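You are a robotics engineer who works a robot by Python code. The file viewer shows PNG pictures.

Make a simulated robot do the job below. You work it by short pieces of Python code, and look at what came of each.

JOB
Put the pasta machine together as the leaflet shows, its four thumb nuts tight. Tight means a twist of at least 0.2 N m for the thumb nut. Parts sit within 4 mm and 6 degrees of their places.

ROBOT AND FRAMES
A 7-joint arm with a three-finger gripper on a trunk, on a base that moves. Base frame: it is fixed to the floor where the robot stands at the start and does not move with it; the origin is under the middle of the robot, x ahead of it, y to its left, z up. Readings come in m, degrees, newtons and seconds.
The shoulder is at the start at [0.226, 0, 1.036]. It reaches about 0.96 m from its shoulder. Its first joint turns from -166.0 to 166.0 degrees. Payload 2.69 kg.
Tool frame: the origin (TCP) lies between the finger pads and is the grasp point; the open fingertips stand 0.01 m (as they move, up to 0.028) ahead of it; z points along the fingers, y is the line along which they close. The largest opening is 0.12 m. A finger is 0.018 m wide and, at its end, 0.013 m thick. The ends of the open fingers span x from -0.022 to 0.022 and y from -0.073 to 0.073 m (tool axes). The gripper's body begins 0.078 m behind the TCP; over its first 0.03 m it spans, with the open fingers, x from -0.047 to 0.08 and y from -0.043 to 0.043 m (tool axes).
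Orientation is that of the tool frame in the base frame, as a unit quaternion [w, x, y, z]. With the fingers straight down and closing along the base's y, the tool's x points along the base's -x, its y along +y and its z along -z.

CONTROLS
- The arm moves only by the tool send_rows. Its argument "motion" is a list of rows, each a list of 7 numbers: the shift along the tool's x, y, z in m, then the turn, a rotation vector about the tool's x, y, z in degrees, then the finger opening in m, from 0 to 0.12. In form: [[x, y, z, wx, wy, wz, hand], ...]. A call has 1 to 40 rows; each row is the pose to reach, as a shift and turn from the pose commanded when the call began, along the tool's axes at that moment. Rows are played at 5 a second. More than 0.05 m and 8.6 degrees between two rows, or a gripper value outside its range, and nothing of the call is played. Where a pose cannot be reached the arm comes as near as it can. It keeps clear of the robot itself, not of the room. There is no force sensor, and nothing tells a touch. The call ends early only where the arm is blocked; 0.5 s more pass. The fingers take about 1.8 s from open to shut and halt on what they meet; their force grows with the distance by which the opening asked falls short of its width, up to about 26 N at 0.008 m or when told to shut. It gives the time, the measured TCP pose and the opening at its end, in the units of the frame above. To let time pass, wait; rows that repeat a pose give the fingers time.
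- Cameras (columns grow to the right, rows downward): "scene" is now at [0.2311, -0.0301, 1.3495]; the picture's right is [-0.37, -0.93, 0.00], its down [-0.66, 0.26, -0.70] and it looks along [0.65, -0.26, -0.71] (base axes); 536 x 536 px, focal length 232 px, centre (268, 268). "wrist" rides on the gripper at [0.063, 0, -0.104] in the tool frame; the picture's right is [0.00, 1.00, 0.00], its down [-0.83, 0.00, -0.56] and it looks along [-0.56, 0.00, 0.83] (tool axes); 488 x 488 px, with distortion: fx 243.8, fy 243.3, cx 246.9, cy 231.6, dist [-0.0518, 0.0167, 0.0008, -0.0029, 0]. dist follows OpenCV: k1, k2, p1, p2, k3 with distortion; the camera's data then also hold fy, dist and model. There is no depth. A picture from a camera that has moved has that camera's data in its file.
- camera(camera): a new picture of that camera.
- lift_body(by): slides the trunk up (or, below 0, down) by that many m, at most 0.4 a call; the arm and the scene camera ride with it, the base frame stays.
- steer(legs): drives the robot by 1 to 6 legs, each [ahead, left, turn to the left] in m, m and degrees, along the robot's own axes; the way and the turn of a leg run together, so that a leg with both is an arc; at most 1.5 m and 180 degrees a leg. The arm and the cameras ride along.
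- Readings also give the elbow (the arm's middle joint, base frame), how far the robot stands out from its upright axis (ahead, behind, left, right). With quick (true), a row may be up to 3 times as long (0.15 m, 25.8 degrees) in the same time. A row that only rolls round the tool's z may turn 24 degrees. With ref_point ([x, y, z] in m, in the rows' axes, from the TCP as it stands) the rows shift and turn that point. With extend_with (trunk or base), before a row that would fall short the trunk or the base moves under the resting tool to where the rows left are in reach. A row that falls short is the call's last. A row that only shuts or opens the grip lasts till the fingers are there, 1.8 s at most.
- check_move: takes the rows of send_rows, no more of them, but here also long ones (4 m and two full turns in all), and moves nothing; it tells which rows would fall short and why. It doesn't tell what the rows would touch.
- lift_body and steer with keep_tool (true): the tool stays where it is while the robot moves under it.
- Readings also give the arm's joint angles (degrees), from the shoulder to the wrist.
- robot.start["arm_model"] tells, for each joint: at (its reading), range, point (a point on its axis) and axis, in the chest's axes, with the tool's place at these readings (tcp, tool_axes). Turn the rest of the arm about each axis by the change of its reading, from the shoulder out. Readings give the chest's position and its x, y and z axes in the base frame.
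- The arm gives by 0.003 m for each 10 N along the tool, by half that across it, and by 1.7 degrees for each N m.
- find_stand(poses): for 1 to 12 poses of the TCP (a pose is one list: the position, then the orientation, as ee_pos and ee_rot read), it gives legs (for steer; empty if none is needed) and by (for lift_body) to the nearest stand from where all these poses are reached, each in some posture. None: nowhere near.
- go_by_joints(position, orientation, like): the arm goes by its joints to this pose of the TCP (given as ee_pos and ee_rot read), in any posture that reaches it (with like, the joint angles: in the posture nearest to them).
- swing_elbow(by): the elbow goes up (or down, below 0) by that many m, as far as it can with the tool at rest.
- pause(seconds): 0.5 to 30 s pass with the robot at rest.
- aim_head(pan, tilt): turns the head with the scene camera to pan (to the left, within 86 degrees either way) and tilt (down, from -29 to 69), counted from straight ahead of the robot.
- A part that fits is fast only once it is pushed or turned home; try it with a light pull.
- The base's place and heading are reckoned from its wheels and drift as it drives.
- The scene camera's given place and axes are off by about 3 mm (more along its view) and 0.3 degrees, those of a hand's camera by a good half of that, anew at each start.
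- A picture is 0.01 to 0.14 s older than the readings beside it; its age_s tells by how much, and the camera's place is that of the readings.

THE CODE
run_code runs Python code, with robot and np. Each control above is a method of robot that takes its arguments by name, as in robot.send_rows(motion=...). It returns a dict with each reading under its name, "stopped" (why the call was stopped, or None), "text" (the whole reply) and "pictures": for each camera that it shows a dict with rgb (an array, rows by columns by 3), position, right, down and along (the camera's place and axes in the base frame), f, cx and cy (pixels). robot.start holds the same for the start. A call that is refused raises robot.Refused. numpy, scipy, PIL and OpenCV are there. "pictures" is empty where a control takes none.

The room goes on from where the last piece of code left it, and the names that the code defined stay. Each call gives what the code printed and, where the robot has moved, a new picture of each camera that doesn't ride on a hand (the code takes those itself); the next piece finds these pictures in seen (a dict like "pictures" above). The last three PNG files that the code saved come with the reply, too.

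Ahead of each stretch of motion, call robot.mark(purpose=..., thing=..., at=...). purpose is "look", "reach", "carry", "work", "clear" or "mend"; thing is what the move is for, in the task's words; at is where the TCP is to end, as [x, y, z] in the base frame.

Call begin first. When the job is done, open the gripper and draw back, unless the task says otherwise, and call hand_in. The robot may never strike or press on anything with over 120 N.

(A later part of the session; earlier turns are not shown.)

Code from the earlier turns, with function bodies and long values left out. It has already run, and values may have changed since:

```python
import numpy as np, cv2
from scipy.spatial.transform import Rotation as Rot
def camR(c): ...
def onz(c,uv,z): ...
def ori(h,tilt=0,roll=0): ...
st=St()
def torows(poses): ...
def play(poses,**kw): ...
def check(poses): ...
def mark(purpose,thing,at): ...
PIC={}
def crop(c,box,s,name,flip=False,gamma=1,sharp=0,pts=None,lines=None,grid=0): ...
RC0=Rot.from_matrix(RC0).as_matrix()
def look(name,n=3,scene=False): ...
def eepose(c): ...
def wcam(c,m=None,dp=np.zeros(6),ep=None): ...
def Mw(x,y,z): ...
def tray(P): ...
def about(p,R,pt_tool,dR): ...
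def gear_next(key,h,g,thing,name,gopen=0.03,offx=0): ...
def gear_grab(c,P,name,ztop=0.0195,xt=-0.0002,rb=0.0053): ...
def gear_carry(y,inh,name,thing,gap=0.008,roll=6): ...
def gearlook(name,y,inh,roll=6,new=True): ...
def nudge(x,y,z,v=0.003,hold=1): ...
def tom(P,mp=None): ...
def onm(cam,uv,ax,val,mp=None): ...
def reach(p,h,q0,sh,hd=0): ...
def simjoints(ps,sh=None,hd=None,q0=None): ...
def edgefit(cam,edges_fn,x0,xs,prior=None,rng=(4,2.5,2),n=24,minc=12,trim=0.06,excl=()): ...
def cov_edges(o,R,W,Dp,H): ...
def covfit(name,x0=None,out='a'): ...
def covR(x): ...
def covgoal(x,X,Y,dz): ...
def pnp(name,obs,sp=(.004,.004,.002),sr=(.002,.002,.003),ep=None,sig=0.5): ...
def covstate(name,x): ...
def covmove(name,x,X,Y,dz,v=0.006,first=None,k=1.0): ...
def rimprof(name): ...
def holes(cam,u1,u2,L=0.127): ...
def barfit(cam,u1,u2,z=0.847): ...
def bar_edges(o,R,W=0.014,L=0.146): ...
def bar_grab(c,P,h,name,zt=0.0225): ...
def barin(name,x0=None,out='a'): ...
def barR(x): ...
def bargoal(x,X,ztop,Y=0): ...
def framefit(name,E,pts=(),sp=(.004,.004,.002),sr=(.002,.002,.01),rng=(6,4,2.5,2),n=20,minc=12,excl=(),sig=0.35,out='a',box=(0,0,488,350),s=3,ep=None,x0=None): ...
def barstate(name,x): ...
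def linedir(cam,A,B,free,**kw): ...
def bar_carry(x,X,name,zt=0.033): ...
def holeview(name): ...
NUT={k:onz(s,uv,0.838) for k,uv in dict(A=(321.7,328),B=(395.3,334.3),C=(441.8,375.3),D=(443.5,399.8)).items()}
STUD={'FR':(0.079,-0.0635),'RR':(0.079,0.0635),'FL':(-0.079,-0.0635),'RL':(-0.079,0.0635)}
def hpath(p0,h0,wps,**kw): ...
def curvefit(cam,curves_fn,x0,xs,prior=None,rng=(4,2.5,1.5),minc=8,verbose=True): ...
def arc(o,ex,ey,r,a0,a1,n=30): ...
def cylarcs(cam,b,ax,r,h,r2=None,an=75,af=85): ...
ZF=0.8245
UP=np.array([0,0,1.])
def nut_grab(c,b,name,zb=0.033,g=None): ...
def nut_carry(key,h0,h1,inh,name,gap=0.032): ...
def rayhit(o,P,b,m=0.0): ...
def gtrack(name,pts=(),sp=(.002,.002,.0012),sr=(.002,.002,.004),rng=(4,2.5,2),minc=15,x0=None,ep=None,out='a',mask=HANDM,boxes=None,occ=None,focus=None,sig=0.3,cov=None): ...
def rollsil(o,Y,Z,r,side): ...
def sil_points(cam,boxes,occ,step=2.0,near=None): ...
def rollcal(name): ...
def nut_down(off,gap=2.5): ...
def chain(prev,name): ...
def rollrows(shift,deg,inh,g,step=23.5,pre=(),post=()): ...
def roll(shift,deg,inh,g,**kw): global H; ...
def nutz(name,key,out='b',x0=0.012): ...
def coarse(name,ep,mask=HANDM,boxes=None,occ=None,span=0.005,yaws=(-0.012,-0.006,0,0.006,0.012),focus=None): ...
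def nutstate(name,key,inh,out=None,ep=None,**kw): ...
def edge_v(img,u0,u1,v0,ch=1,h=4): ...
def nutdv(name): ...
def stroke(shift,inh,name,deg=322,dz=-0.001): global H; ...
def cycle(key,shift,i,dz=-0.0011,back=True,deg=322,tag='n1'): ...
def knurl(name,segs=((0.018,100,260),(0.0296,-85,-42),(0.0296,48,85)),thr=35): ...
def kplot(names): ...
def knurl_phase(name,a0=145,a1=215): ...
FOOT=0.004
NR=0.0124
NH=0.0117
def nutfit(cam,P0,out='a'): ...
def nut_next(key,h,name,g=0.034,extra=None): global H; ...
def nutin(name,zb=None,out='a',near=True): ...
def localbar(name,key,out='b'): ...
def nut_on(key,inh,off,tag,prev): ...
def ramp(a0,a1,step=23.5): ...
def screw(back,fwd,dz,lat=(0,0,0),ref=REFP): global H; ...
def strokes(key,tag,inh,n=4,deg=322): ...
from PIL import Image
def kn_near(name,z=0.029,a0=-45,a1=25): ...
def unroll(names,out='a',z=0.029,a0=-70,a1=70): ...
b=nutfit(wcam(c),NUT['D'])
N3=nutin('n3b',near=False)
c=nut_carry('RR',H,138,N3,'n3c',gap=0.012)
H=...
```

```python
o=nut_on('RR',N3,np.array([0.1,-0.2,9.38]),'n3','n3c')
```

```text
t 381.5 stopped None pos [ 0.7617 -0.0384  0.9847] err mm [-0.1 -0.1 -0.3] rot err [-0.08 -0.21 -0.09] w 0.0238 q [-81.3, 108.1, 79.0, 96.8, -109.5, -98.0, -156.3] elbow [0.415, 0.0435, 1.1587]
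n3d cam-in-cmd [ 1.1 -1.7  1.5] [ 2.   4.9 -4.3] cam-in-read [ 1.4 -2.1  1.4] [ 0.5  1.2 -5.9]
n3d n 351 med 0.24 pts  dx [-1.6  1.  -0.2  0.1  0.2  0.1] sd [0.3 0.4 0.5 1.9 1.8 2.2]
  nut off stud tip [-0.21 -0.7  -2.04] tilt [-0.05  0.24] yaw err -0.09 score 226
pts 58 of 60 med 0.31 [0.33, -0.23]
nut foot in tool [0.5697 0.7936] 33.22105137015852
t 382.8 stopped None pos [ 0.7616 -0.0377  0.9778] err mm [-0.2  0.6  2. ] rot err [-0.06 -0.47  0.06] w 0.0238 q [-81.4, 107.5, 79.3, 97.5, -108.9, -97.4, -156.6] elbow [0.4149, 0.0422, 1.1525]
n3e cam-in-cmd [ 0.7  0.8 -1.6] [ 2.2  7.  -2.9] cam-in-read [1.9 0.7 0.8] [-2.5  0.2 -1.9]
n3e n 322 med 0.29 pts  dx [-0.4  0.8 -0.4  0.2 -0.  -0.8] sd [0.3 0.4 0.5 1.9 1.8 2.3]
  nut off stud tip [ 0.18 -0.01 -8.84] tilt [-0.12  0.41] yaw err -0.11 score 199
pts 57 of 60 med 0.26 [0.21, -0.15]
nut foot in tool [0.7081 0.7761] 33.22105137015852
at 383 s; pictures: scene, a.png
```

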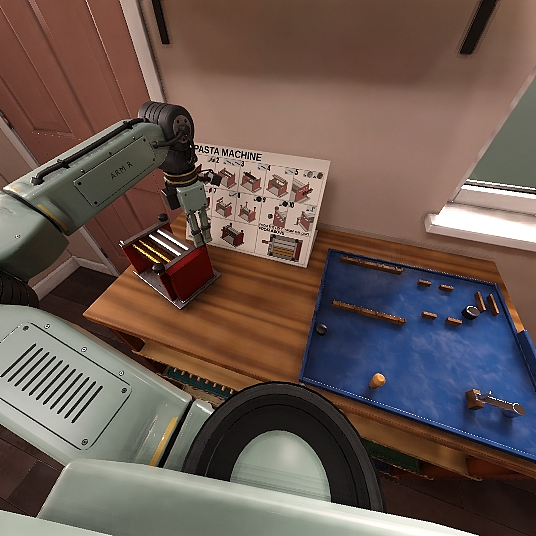

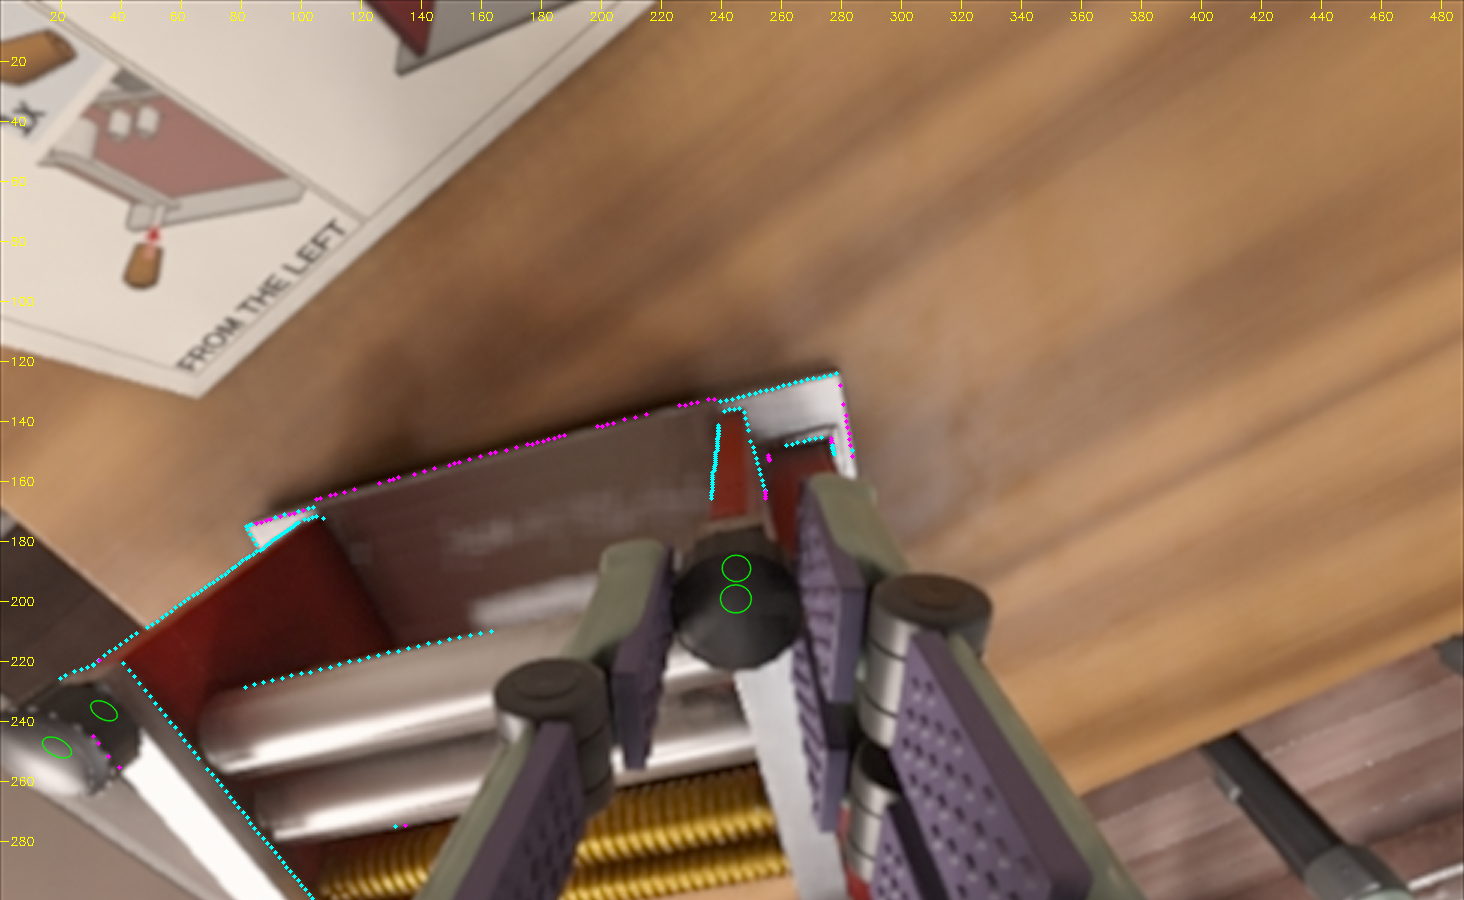

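```python
mark('work','thumb nut',st.p+[0,0,-0.005]);strokes('RR','n3',N3)
unroll(['n3e','n3s0','n3s1','n3s2','n3s3'])
```

```text
t 386.5 stopped None pos [ 0.7615 -0.0381  0.9767] err mm [-0.1  0.1  0.9] rot err [ 0.    0.   -0.01] w 0.0238 q [-80.0, 102.2, 75.1, 97.4, -104.3, -102.7, 163.9] elbow [0.425, 0.0494, 1.1265]
n3s0 cam-in-cmd [ 1.5  0.8 -0.5] [-0.4  4.2 -3. ] cam-in-read [1.6 0.9 0.4] [-0.4  4.2 -3.3]
n3s0 n 295 med 0.44 pts  dx [-2.5  1.5  2.8  0.5 -0.  -6.9] sd [0.4 0.3 0.5 1.9 1.8 2.6]
  nut off stud tip [-0.02 -1.22 -6.61] tilt [-0.06  0.09] yaw err -0.49 score 163
pts 60 of 60 med 0.24 [0.23, -0.19]
nut foot in tool [0.6449 0.9364] 33.22105137015852
t 394.6 stopped None pos [ 0.7618 -0.0384  0.973 ] err mm [ 0.2 -0.2 -1.7] rot err [-0.22  0.24 -0.13] w 0.0238 q [-80.1, 102.1, 75.5, 97.5, -104.4, -102.6, 164.0] elbow [0.4222, 0.0476, 1.1253]
n3s1 cam-in-cmd [1.1 0.2 1.9] [-1.9 -2.5  2.1] cam-in-read [ 0.5  0.2 -0. ] [ 2.3  1.4 -0.1]
n3s1 n 279 med 0.44 pts  dx [-2.7  1.9  2.2  0.3  0.3 -2. ] sd [0.4 0.4 0.5 1.9 1.8 2.6]
  nut off stud tip [ -0.12  -2.01 -10.64] tilt [ 0.23 -0.13] yaw err -0.41 score 146
pts 60 of 60 med 0.3 [-0.33, 0.3]
nut foot in tool [-0.0252  0.8352] 33.22105137015852
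t 402.8 stopped None pos [ 0.7625 -0.0387  0.9724] err mm [ 0.9 -0.5 -1.2] rot err [-0.22  0.35 -0.13] w 0.0244 q [-79.6, 100.3, 74.2, 97.5, -102.9, -104.3, 163.6] elbow [0.4268, 0.052, 1.1106]
n3s2 cam-in-cmd [1.6 1.8 2.3] [-1.5 -4.2 -0.5] cam-in-read [0.  1.7 0.7] [ 2.7  1.6 -2.8]
n3s2 n 271 med 0.41 pts  dx [-3.2  2.6  1.7  0.4  0.3 -6.7] sd [0.4 0.4 0.5 1.9 1.8 2.6]
  nut off stud tip [  0.21  -1.99 -12.15] tilt [ 0.26 -0.24] yaw err -0.61 score 148
pts 60 of 60 med 0.39 [-0.4, 0.33]
nut foot in tool [-0.2617  0.8767] 33.22105137015852
t 410.6 stopped None pos [ 0.7626 -0.0388  0.9723] err mm [ 1.  -0.6 -0.2] rot err [ 0.11 -0.   -0.13] w 0.0241 q [-80.3, 102.6, 75.8, 97.7, -104.6, -101.9, 164.0] elbow [0.4197, 0.0506, 1.1242]
n3s3 cam-in-cmd [1.  0.3 1.1] [ 1.3 -0.7 -0.6] cam-in-read [-0.1 -0.6  0.9] [-0.7 -0.6 -2.8]
n3s3 n 281 med 0.45 pts  dx [-2.8  1.3  1.8  0.3  0.3 -2. ] sd [0.4 0.4 0.5 1.9 1.8 2.7]
  nut off stud tip [  0.05  -1.36 -12.15] tilt [-0.08 -0.1 ] yaw err -0.33 score 145
pts 60 of 60 med 0.24 [-0.23, 0.21]
nut foot in tool [0.0203 0.8093] 33.22105137015852
at 411 s; pictures: scene, a.png
```

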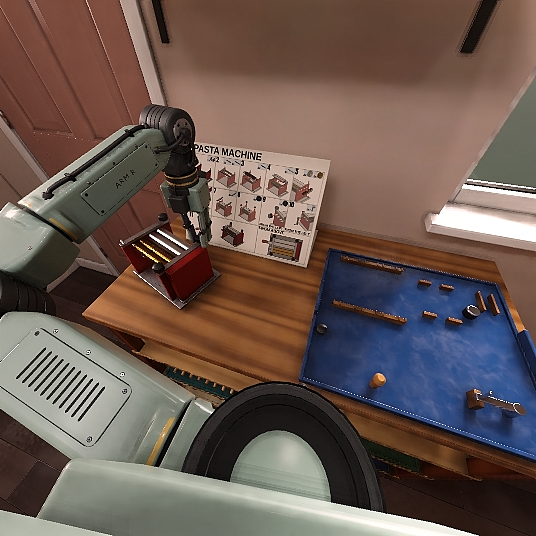

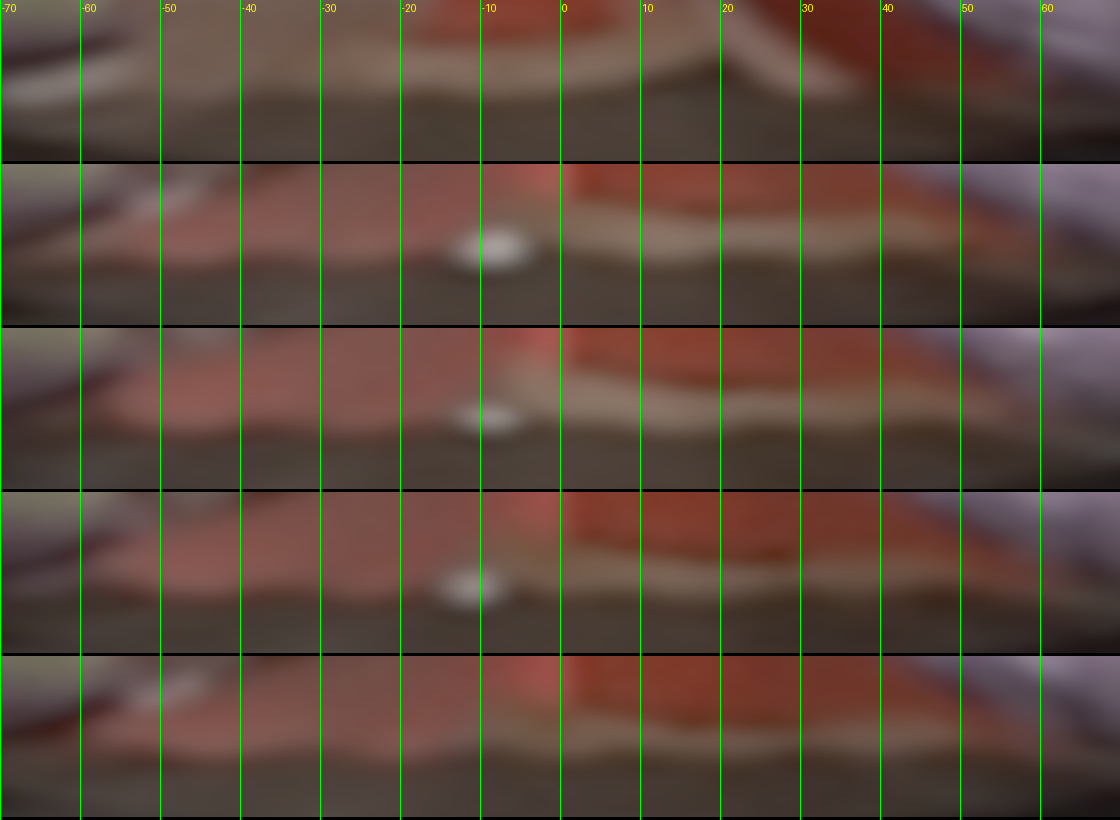

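```python
def lag(n):
    c=PIC[n];return round(float(Rot.from_matrix((camR(c)@c['cmd_R']).T@RC0).as_rotvec()[2]*57.3),2),round(float(Rot.from_matrix(c['cmd_R'].T@c['ee_R']).as_rotvec()[2]*57.3),2)
r=screw(250,240,-0.0004)
c=look('n3t0')
r=screw(0,10,0)
c=look('n3t1');print([lag(n) for n in ['n3s1','n3s2','n3s3','n3t0','n3t1']]);print(knurl_phase('n3t0'),knurl_phase('n3t1'))
unroll(['n3s3','n3t0','n3t1'])
```

```text
t 417.2 stopped None pos [ 0.7623 -0.0385  0.9725] err mm [ 0.8 -0.3  0.4] rot err [-0.12  0.11  0.88] w 0.0241 q [-80.1, 102.3, 75.8, 97.5, -104.5, -102.2, 152.9] elbow [0.4212, 0.0501, 1.1198]
n3t0 cam-in-cmd [ 1.6 -1.3 -0. ] [ -0.9  -2.4 -20.3] cam-in-read [ 0.6 -0.6  0.3] [ 0.9 -0.3 -5. ]
t 417.9 stopped None pos [ 0.7627 -0.0385  0.9724] err mm [ 1.1 -0.3  0.3] rot err [-0.23  0.01  0.91] w 0.0241 q [-80.1, 101.8, 75.5, 97.5, -104.2, -102.4, 162.8] elbow [0.4208, 0.0485, 1.1193]
n3t1 cam-in-cmd [ 2.5 -1.6  0.8] [ -5.   -0.1 -21.6] cam-in-read [ 1.4 -0.5  1.1] [-1.  -0.2 -5.8]
[(0.12, 0.13), (-0.03, 0.13), (-0.03, 0.13), (-1.17, -0.88), (-1.24, -0.91)]
(-5.8, 0.11) (-9.6, 0.08)
at 418 s; pictures: scene, a.png
```

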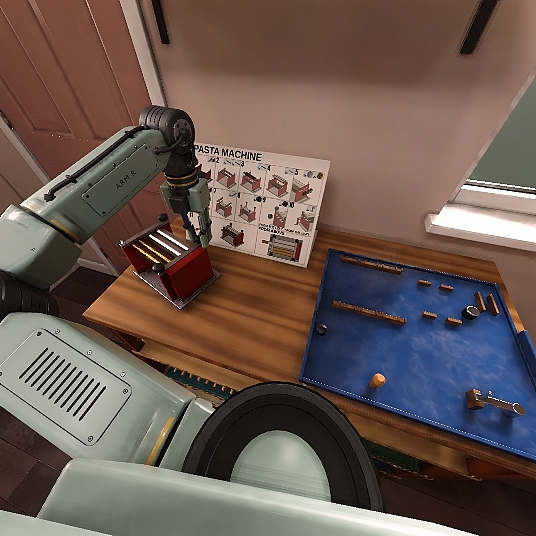

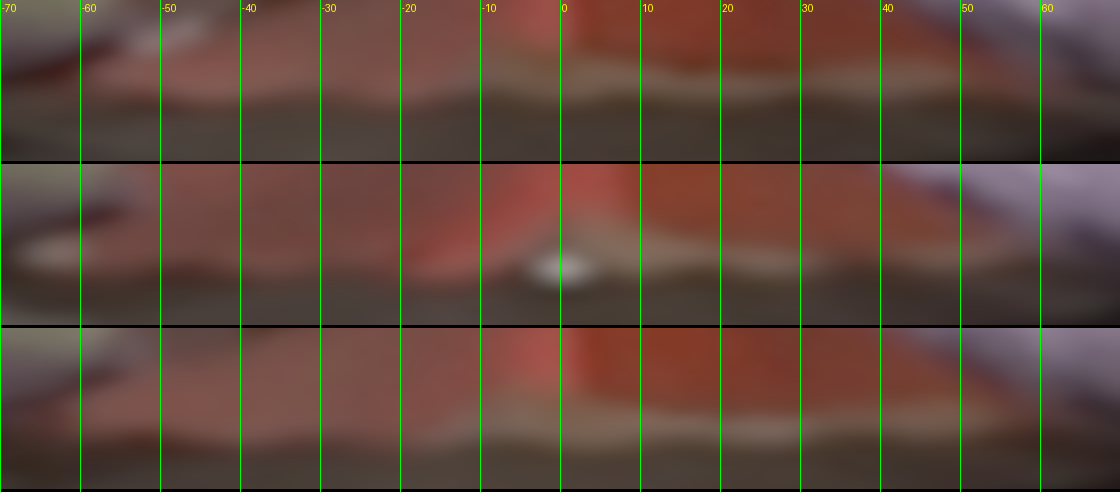

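```python
print(H)
c=nut_next('A',-118,'n4a',g=0.031)
b=nutfit(wcam(c),NUT['A'])
crop(wcam(c),(120,40,380,300),4,'b',grid=20,gamma=0.7)
```

```text
-184
t 418.5 stopped None pos [ 0.7629 -0.0374  0.9719] err mm [ 1.3  0.8 -0.2] rot err [-0.23  0.01 -0.13] w 0.0318 q [-80.2, 101.6, 75.5, 97.7, -104.0, -102.4, 163.9] elbow [0.4183, 0.0533, 1.1186]
15
every row is in reach
t 422.1 stopped None pos [ 0.6129 -0.3651  0.887 ] err mm [-1.3  0.7  0. ] rot err [0.04 0.16 0.01] w 0.0318 q [-58.7, 106.6, 78.5, 141.4, -109.3, -84.0, 35.1] elbow [0.5378, -0.0105, 1.1463]
n4a cam-in-cmd [ 0.  -1.8  1. ] [ 0.  0. -3.] cam-in-read [-0.  -0.6  1. ] [-2.7  0.7 -2.9]
pts 31 of 60 med 0.26 [-0.07, -0.03]
nut at [ 0.6139 -0.3703]
at 422 s; pictures: scene, a.png, b.png
```

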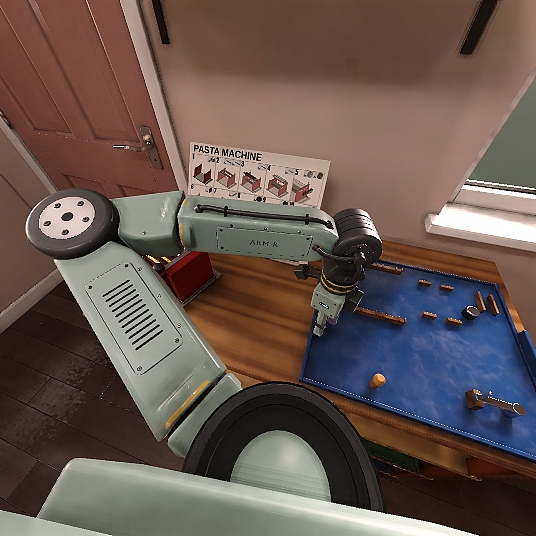

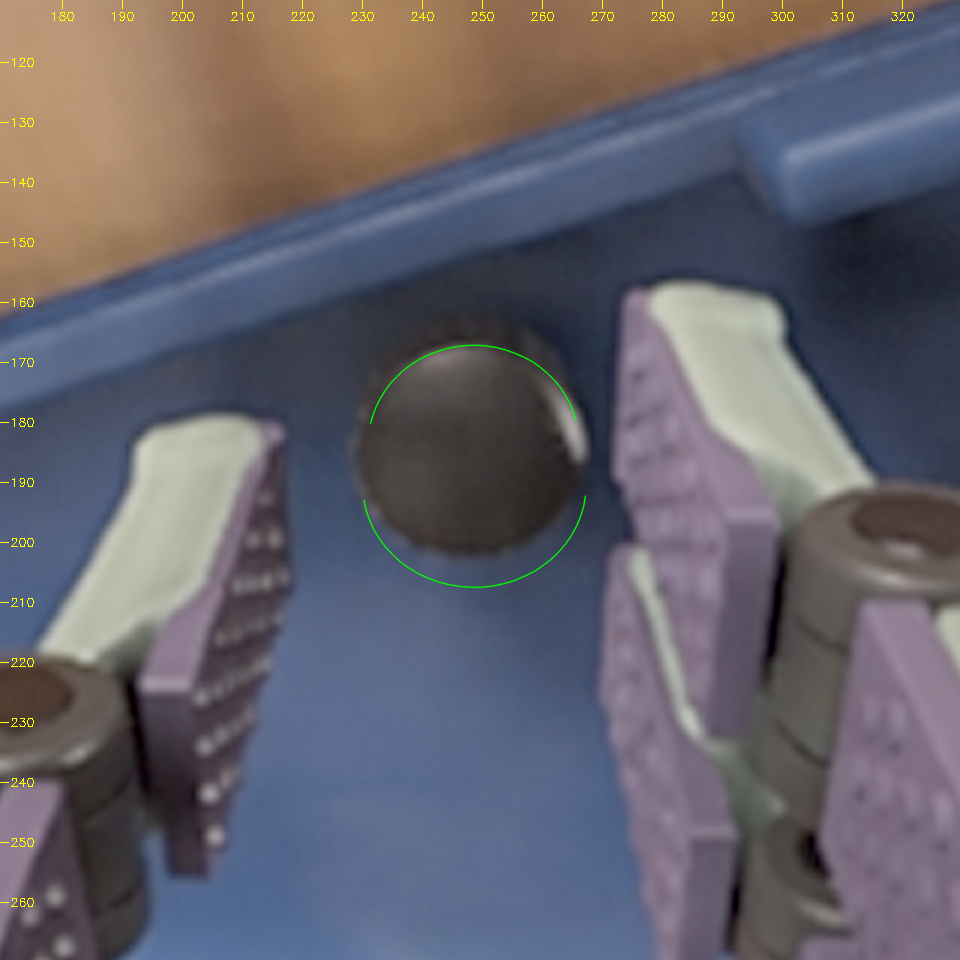

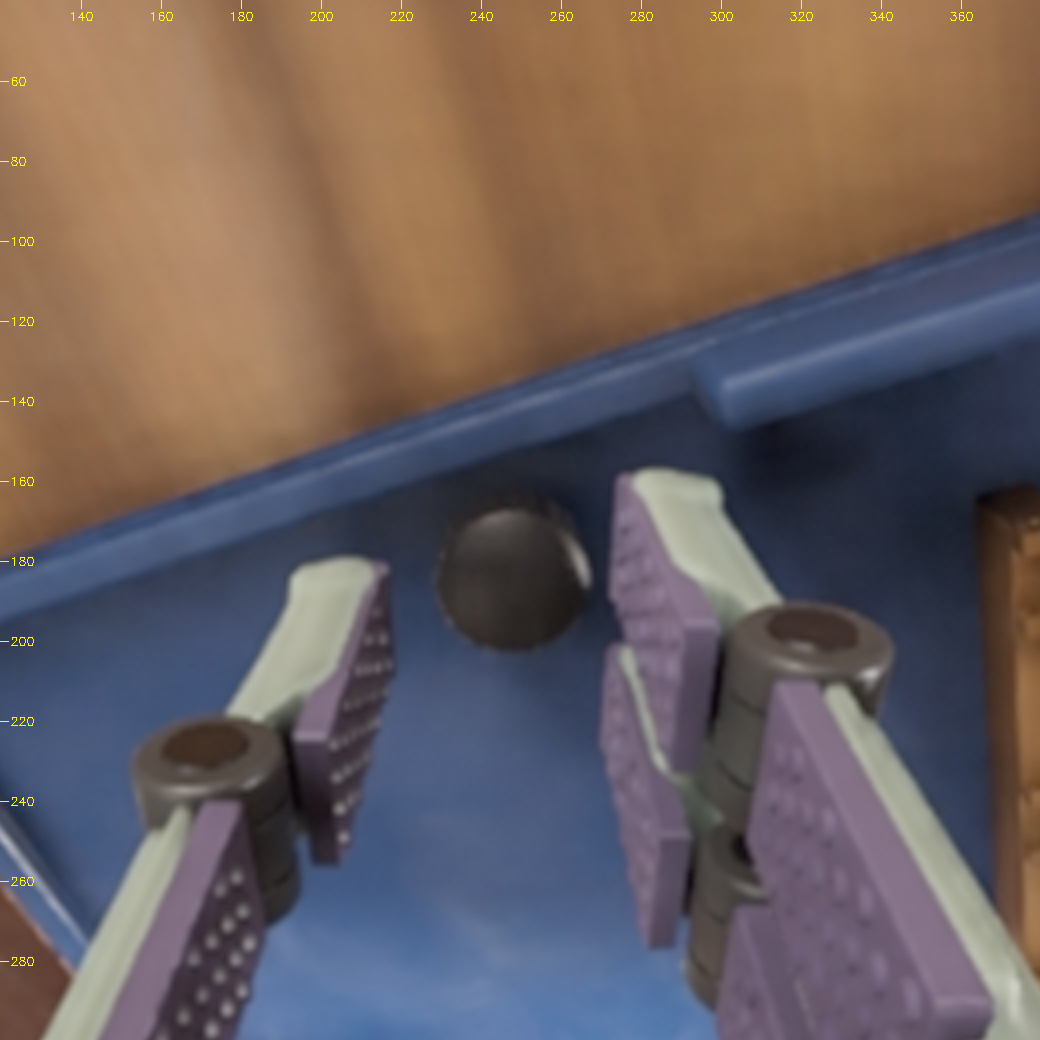

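```python
cam=wcam(c)
fn=lambda x:cylarcs(cam,np.array([x[0],x[1],ZF+FOOT]),UP,NR,NH)[1:]
x,L=curvefit(cam,fn,[0.6145,-0.366],[.001]*2,rng=(3,2,1.5));b=np.r_[x,ZF];print(b)
ep=eepose(c);tb=(b-ep[0])@ep[1];print('nut in tool',tb*1000)
pts={'rim1':(200,167),'rim2':(240,154.5),'rim3':(285,141),'lug1':(297,143),'lug2':(303,147),'lug3':(329,140)}
for k,uv in pts.items():
    print(k,[np.round(((onz(cam,uv,z)-b)@ep[1])[:2]*1000,1) for z in (ZF,0.834,0.842)])
# finger footprints at rim level
def foot(g,z):
    out=[]
    for x0,x1,y0,y1 in[(4,22,g/2,g/2+13),(-22,-4,g/2,g/2+13),(-9,9,-g/2-13,-g/2)]:
        P=np.array([[x0,y0],[x1,y0],[x1,y1],[x0,y1],[x0,y0]])*0.001
        W=np.array([b+ep[1]@np.r_[p+[0.0002,-0.0008],0] for p in P]);W[:,2]=z
        out.append(np.vstack([np.linspace(W[i],W[i+1],10) for i in range(4)]))
    return out
crop(cam,(170,110,330,270),6,'a',grid=10,gamma=0.6,sharp=0.5,lines=list(cylarcs(cam,np.array([x[0],x[1],ZF+FOOT]),UP,NR,NH))+foot(31,0.834))
```

```text
pts 29 of 30 med 0.21 [-0.07]
[ 0.6153 -0.3667  0.8245]
nut in tool [-0.2352  2.5167 62.0887]
rim1 [array([  7.2, -33.2]), array([ 10.4, -31.4]), array([ 13.1, -29.8])]
rim2 [array([15.9, -5.2]), array([18.6, -5. ]), array([20.9, -4.8])]
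rim3 [array([25. , 24.6]), array([27.2, 23.1]), array([29. , 21.8])]
lug1 [array([23.7, 32.6]), array([26. , 30.7]), array([27.9, 29.1])]
lug2 [array([21.2, 37. ]), array([23.6, 34.8]), array([25.6, 32.9])]
lug3 [array([25.9, 53.7]), array([28.1, 50.6]), array([29.9, 47.9])]
at 422 s; pictures: a.png
```

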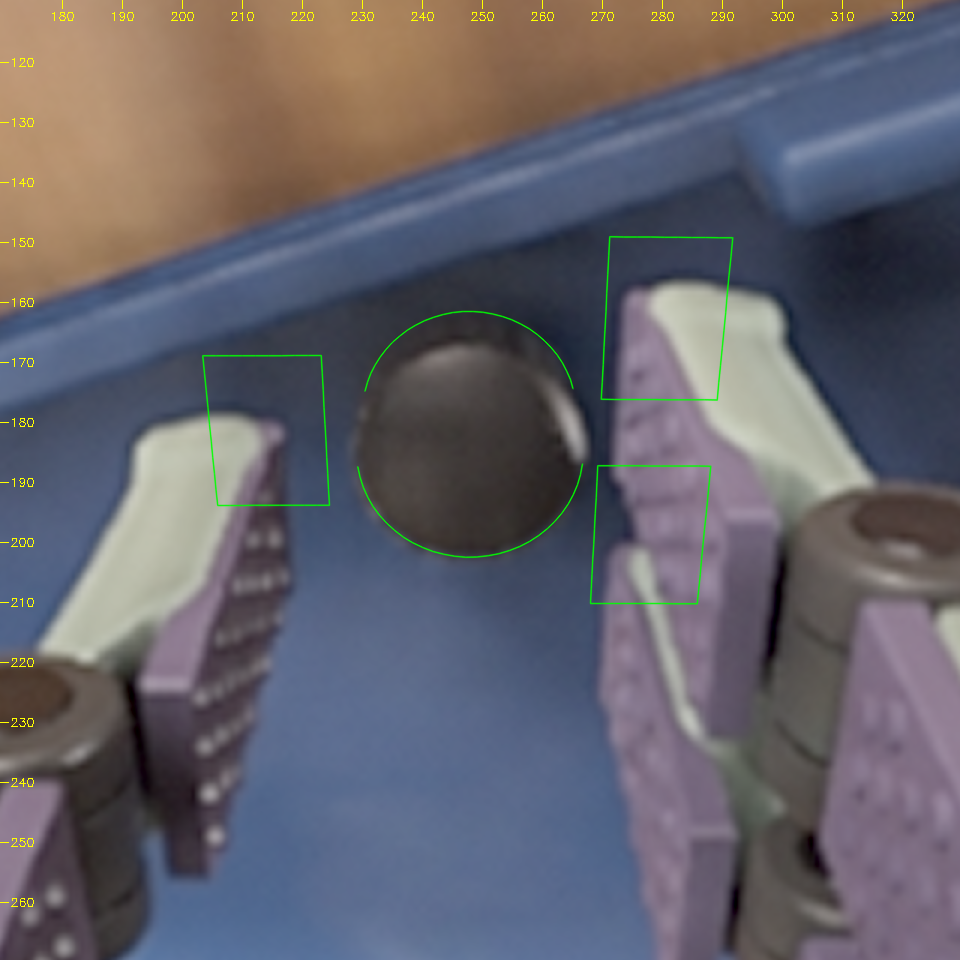

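```python
c=nut_grab(c,b,'n4b',zb=0.0335);N4=nutin('n4b',near=False)
```

```text
move [-0.0352  1.7167 28.5887]
t 424.0 stopped None pos [ 0.6142 -0.3655  0.8602] err mm [-1.4  1.1  1.8] rot err [ 0.14  0.22 -0.15] w 0.0246 q [-57.5, 105.6, 83.5, 141.9, -105.0, -81.9, 34.2] elbow [0.5406, -0.0166, 1.1375]
n4b cam-in-cmd [-0.9  0.  -0.9] [ 5.3  1.6 -2.3] cam-in-read [-1.2  1.2  0.9] [ 0.8  1.3 -5. ]
pts 30 of 30 med 0.18 [0.03]
nut foot in tool [0.2666 0.8337] 35.2994327972378
at 424 s; pictures: scene, a.png
```

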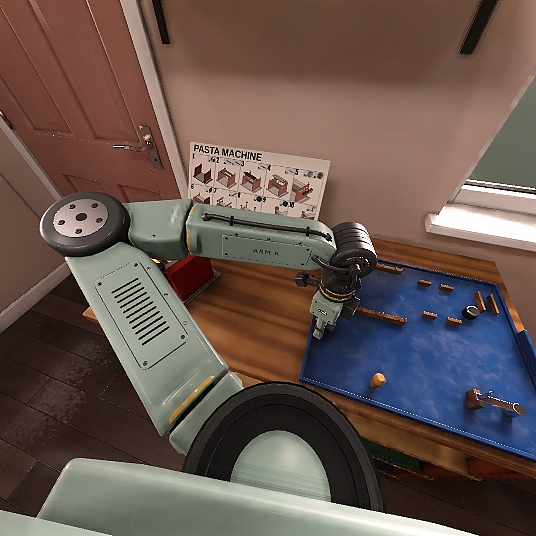

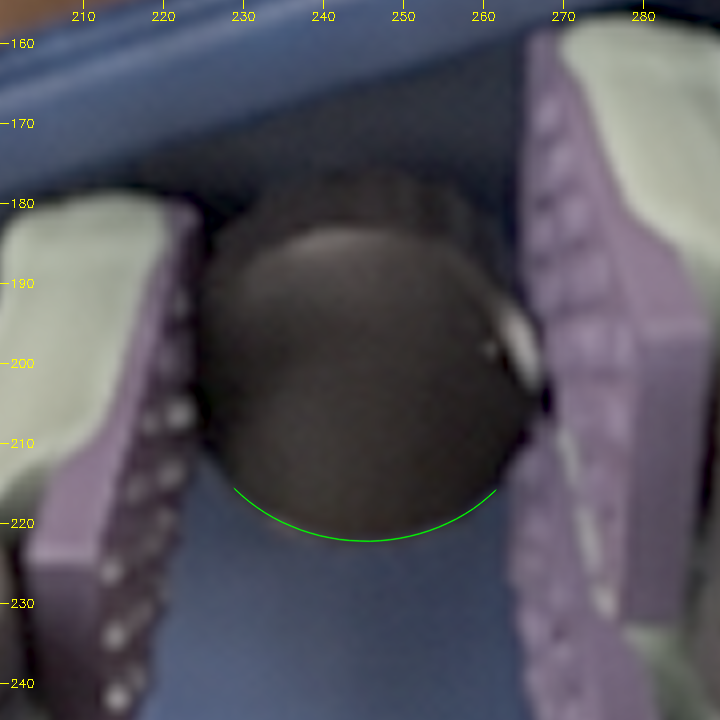

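```python
N4=np.array([0.0001,0.0008,0.0348]);h0=H;h1=110
x,y=STUD['FL'];R=ori(h1);tgt=Mw(x,y,0.0207+0.012)-R@N4;p0=st.p.copy()
mark('carry','thumb nut',Mw(x,y,0.011)-R@N4)
d=(tgt-p0)*[1,1,0];D=np.linalg.norm(d);u=d/D
ps=hpath(p0,h0,[(p0+[0,0,0.03],h0,None,0.015),(p0+u*0.07+[0,0,0.11],h0+(h1-h0)*0.18,None,0.04),(np.r_[(p0+d*0.5)[:2],1.02],h0+(h1-h0)*0.55,None,0.045),(np.r_[(tgt-u*0.025)[:2],1.02],h1,None,0.045),(np.r_[tgt[:2],tgt[2]+0.010],h1,None,0.02),(tgt,h1,None,0.008)],blend=0.03,wv=8.2);print(len(ps))
r=check(ps)
if 'every row is in reach' in r['text']:
    r=play(ps+ps[-1:]*2);H=h1;c=look('n4c')
    n=nutin('n4c',N4[2],'a');off=nutstate('n4c','FL',N4,out='c')
```

```text
34
would fall short: row 25, 26, 27, 28, 29, 30, 31, 32, 33, 34 (row 25: joint 6, 7 at its end (1 is at the shoulder); short by 0.007 m and 111.0 degrees; another posture of the arm reaches the last pose; with extend_with the robot looks for a place from which the rows are in reach)
at 424 s; pictures: scene
```

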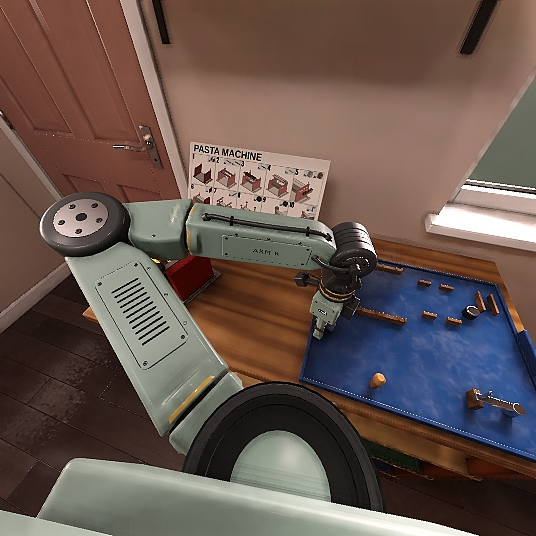

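```python
_torows=torows
def torows(poses):
    rows=_torows(poses);prev=np.zeros(3)
    for w in rows:
        v=np.array(w[3:6]);n=np.linalg.norm(v)
        if n>90:
            alt=v*(1-360/n)
            if np.linalg.norm(alt-prev)<np.linalg.norm(v-prev): v=alt
        w[3:6]=[float(a) for a in v];prev=v
    return rows
print([round(w[5]) for w in torows(ps)])
r=check(ps)
if 'every row is in reach' in r['text']:
    r=play(ps+ps[-1:]*2);H=h1;c=look('n4c')
    n=nutin('n4c',N4[2],'a');off=nutstate('n4c','FL',N4,out='c')
```

```text
[0, 0, -4, -12, -20, -28, -36, -44, -52, -60, -68, -76, -84, -92, -100, -108, -116, -124, -132, -140, -148, -156, -164, -172, -180, -188, -197, -205, -213, -221, -228, -228, -228, -228]
every row is in reach
t 431.3 stopped None pos [0.7271 0.1608 0.9968] err mm [ 0.3  0.1 -2.7] rot err [-0.09  0.07 -0.05] w 0.0246 q [-85.0, 108.4, 84.8, 69.8, -105.9, -101.0, -96.8] elbow [0.3934, 0.0495, 1.1566]
n4c cam-in-cmd [ 0.7 -1.1  3.1] [-2.7  3.7 -2.7] cam-in-read [ 0.7 -0.7  0.5] [-1.1  2.5 -3.5]
pts 53 of 60 med 0.35 [0.26, -0.4]
nut foot in tool [0.1072 0.7957] 34.8
n4c n 299 med 0.47 pts  dx [ 0.6  1.2  1.2 -0.1 -1.3 -5.9] sd [0.3 0.2 0.7 1.9 1.8 1.8]
  nut off stud tip [-0.87  0.35 10.38] tilt [0.14 0.08] yaw err -0.46 score 155
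at 431 s; pictures: scene, a.png, c.png
```

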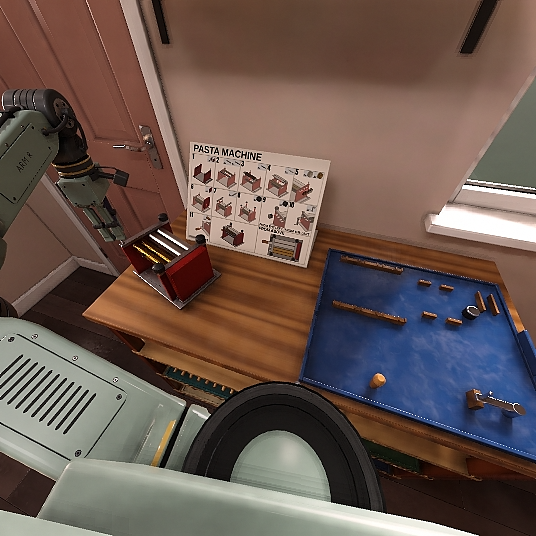

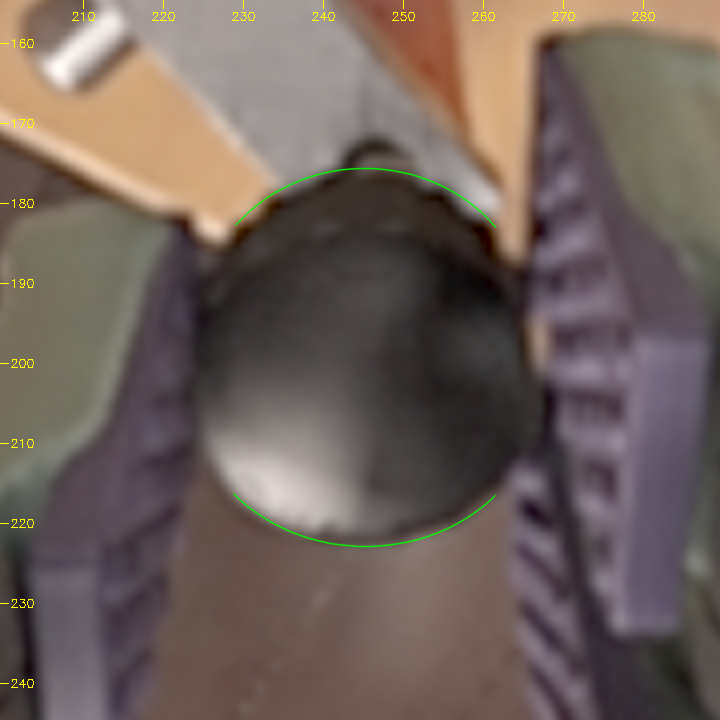

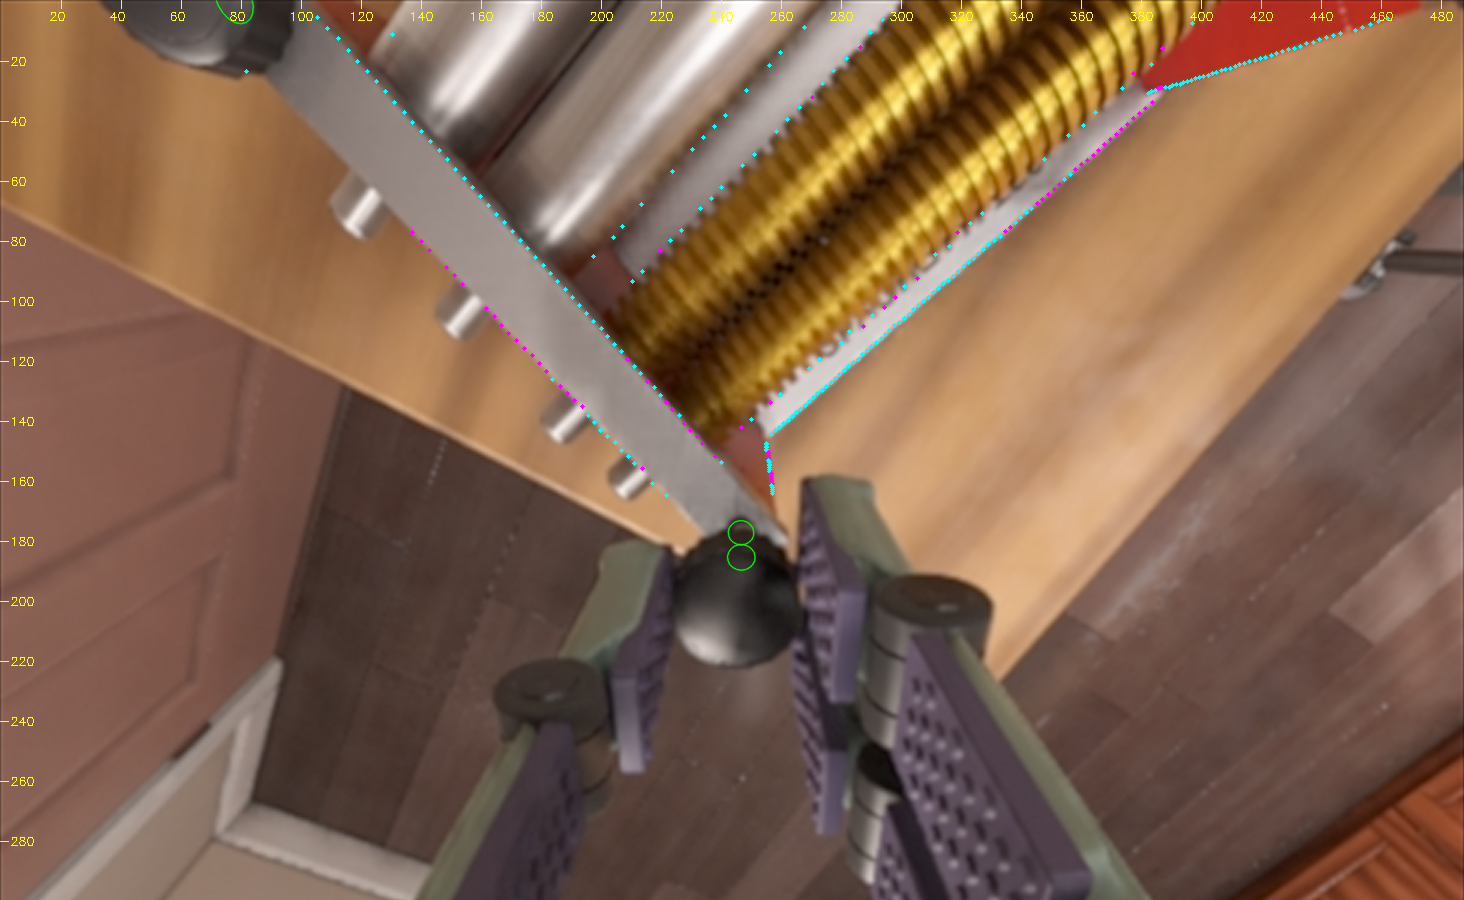

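```python
o=nut_on('FL',N4,np.array([-0.8,0.35,10.0]),'n4','n4c')
```

```text
t 432.8 stopped None pos [0.726  0.1591 0.9865] err mm [-0.1 -1.1  0.5] rot err [-0.32 -0.06  0.04] w 0.0246 q [-85.6, 107.4, 84.9, 71.0, -105.4, -100.3, -97.3] elbow [0.3884, 0.0493, 1.1459]
n4d cam-in-cmd [ 1.1  0.7 -1.5] [-0.8  5.7 -3.7] cam-in-read [ 0.7  0.5 -0.6] [ 0.2  0.1 -3. ]
n4d n 277 med 0.41 pts  dx [ 0.7  2.1 -0.7  0.1 -0.9 -7.2] sd [0.2 0.2 0.7 1.9 1.8 1.8]
  nut off stud tip [ 0.68 -0.42 -1.24] tilt [0.21 0.25] yaw err -0.45 score 155
pts 55 of 60 med 0.34 [0.26, -0.43]
nut foot in tool [0.1359 0.905 ] 34.8
CHECK
at 433 s; pictures: scene
```

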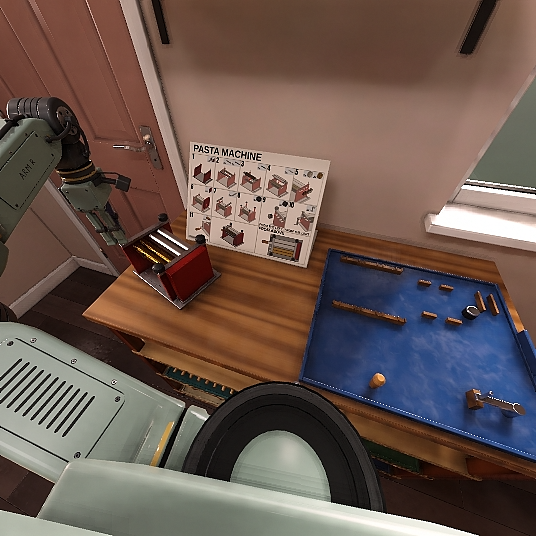

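```python
nudge(-0.5,0.3,-4,v=0.003,hold=1);c=look('n4e');o=nutstate('n4e','FL',N4,out='c');n=nutin('n4e',N4[2],'a')
```

```text
t 433.7 stopped None pos [0.726  0.1593 0.9799] err mm [-0.6 -1.2 -2.1] rot err [-0.44  0.17 -0.05] w 0.0246 q [-85.6, 106.9, 85.1, 71.4, -105.1, -100.1, -97.5] elbow [0.3917, 0.0503, 1.1452]
n4e cam-in-cmd [2.  0.1 0.7] [-6.5  5.3 -2.7] cam-in-read [ 1.7 -0.3 -1. ] [-1.1 -0.9 -3.6]
n4e n 187 med 0.4 pts  dx [ 0.3  0.7  1.3  0.4 -0.1 -6.6] sd [0.2 0.2 0.7 2.  2.  1.8]
  nut off stud tip [ 2.1   0.25 -5.62] tilt [0.44 0.01] yaw err -0.5 score 101
pts 54 of 60 med 0.4 [0.37, -0.44]
nut foot in tool [0.2771 0.8736] 34.8
at 434 s; pictures: scene, c.png, a.png
```

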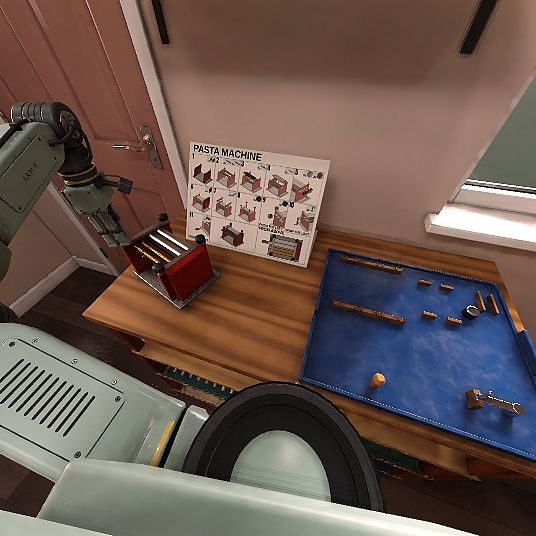

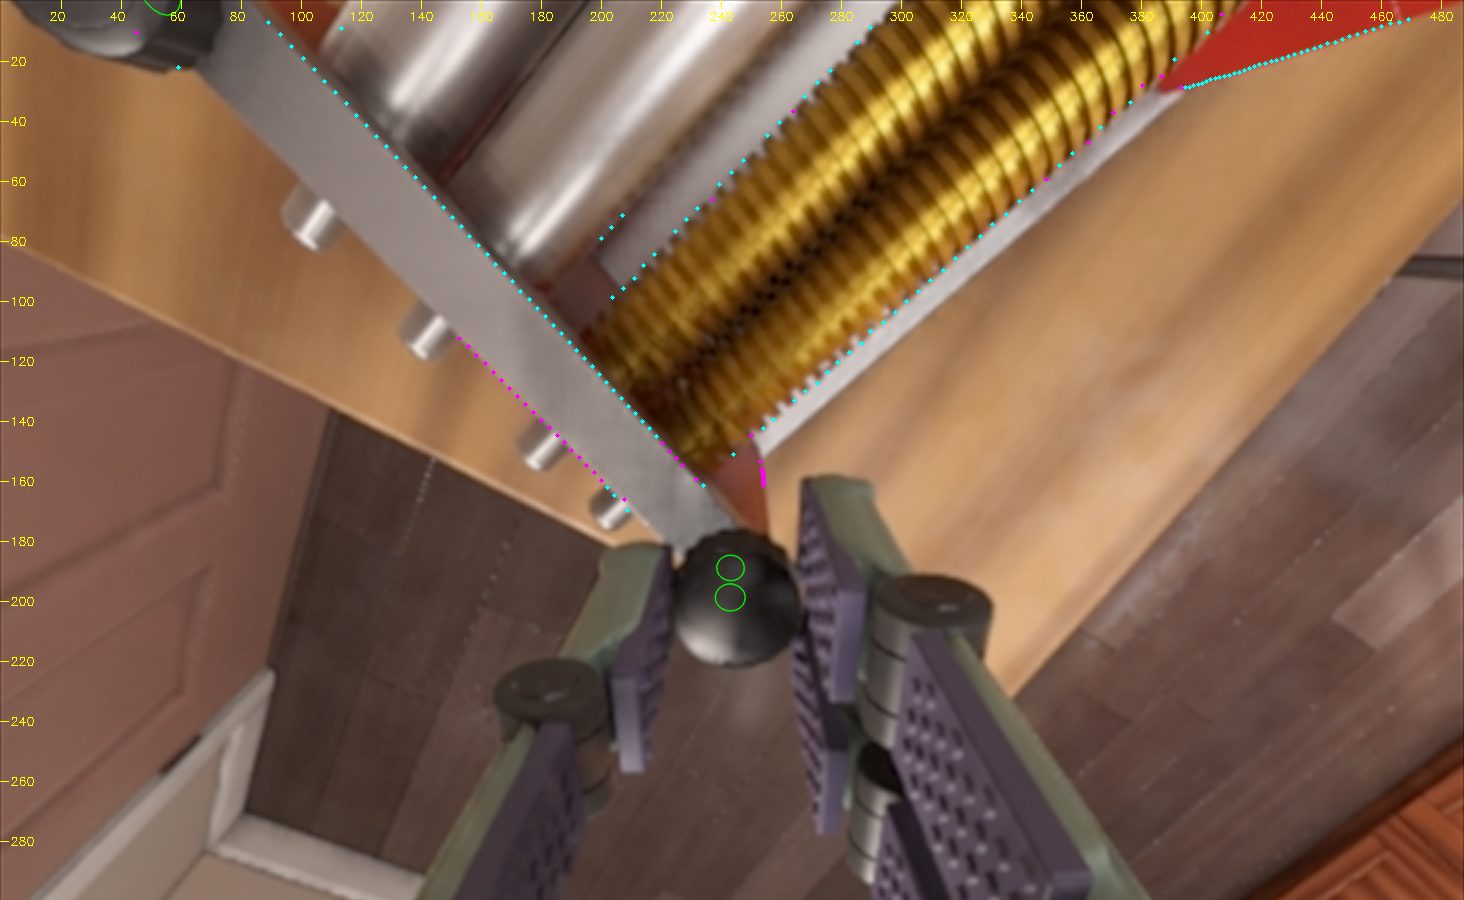

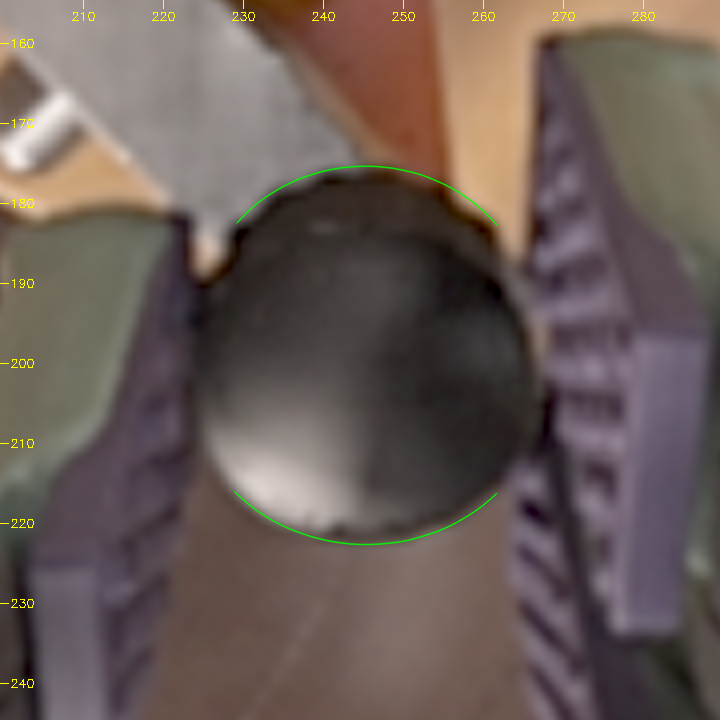

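```python
nudge(-0.3,0,-4,v=0.003,hold=0);c=look('n4f');o=nutstate('n4f','FL',N4);n=nutin('n4f',N4[2],None)
mark('work','thumb nut',st.p+[0,0,-0.005])
r=screw(0,260,0);c=look('n4s0');o=nutstate('n4s0','FL',N4,out='c');n=nutin('n4s0',N4[2],'a');print(lag('n4s0'))
```

```text
t 434.5 stopped None pos [0.726  0.1593 0.9799] err mm [-0.7 -1.5  1.9] rot err [-0.25  0.04 -0.05] w 0.0246 q [-85.6, 107.5, 86.1, 71.5, -105.9, -99.3, -97.4] elbow [0.3875, 0.0499, 1.1474]
n4f cam-in-cmd [ 2.3  0.5 -3.3] [-5.3  4.5 -2.9] cam-in-read [ 1.6 -0.5 -1.1] [-3.2  0.5 -3.8]
n4f n 191 med 0.48 pts  dx [ 0.2  0.4  2.1  0.5 -0.2 -6.7] sd [0.2 0.2 0.7 2.  2.  1.8]
  nut off stud tip [ 2.31  0.3  -4.81] tilt [0.27 0.03] yaw err -0.5 score 94
pts 55 of 60 med 0.38 [0.35, -0.36]
nut foot in tool [0.2674 0.8753] 34.8
t 437.6 stopped None pos [0.7274 0.1605 0.9796] err mm [ 1.2 -0.5  1.6] rot err [-0.03  0.11 -0.09] w 0.0246 q [-84.9, 101.3, 77.7, 71.8, -97.3, -105.1, 161.3] elbow [0.3934, 0.0604, 1.1179]
n4s0 cam-in-cmd [ 0.7  2.  -0.5] [-1.4 -0.5 -3.9] cam-in-read [-0.3  0.8  1. ] [-1.9  1.5 -5.5]
n4s0 n 402 med 0.31 pts  dx [-2.1  1.7 -1.8 -3.2  1.8  0.5] sd [0.3 0.2 0.4 1.5 1.8 2.1]
  nut off stud tip [ -0.11   0.2  -10.14] tilt [ 0.29 -0.03] yaw err -0.08 score 268
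pts 59 of 60 med 0.29 [0.46, -0.21]
nut foot in tool [0.3984 0.8566] 34.8
(-0.22, 0.09)
at 438 s; pictures: scene, c.png, a.png
```

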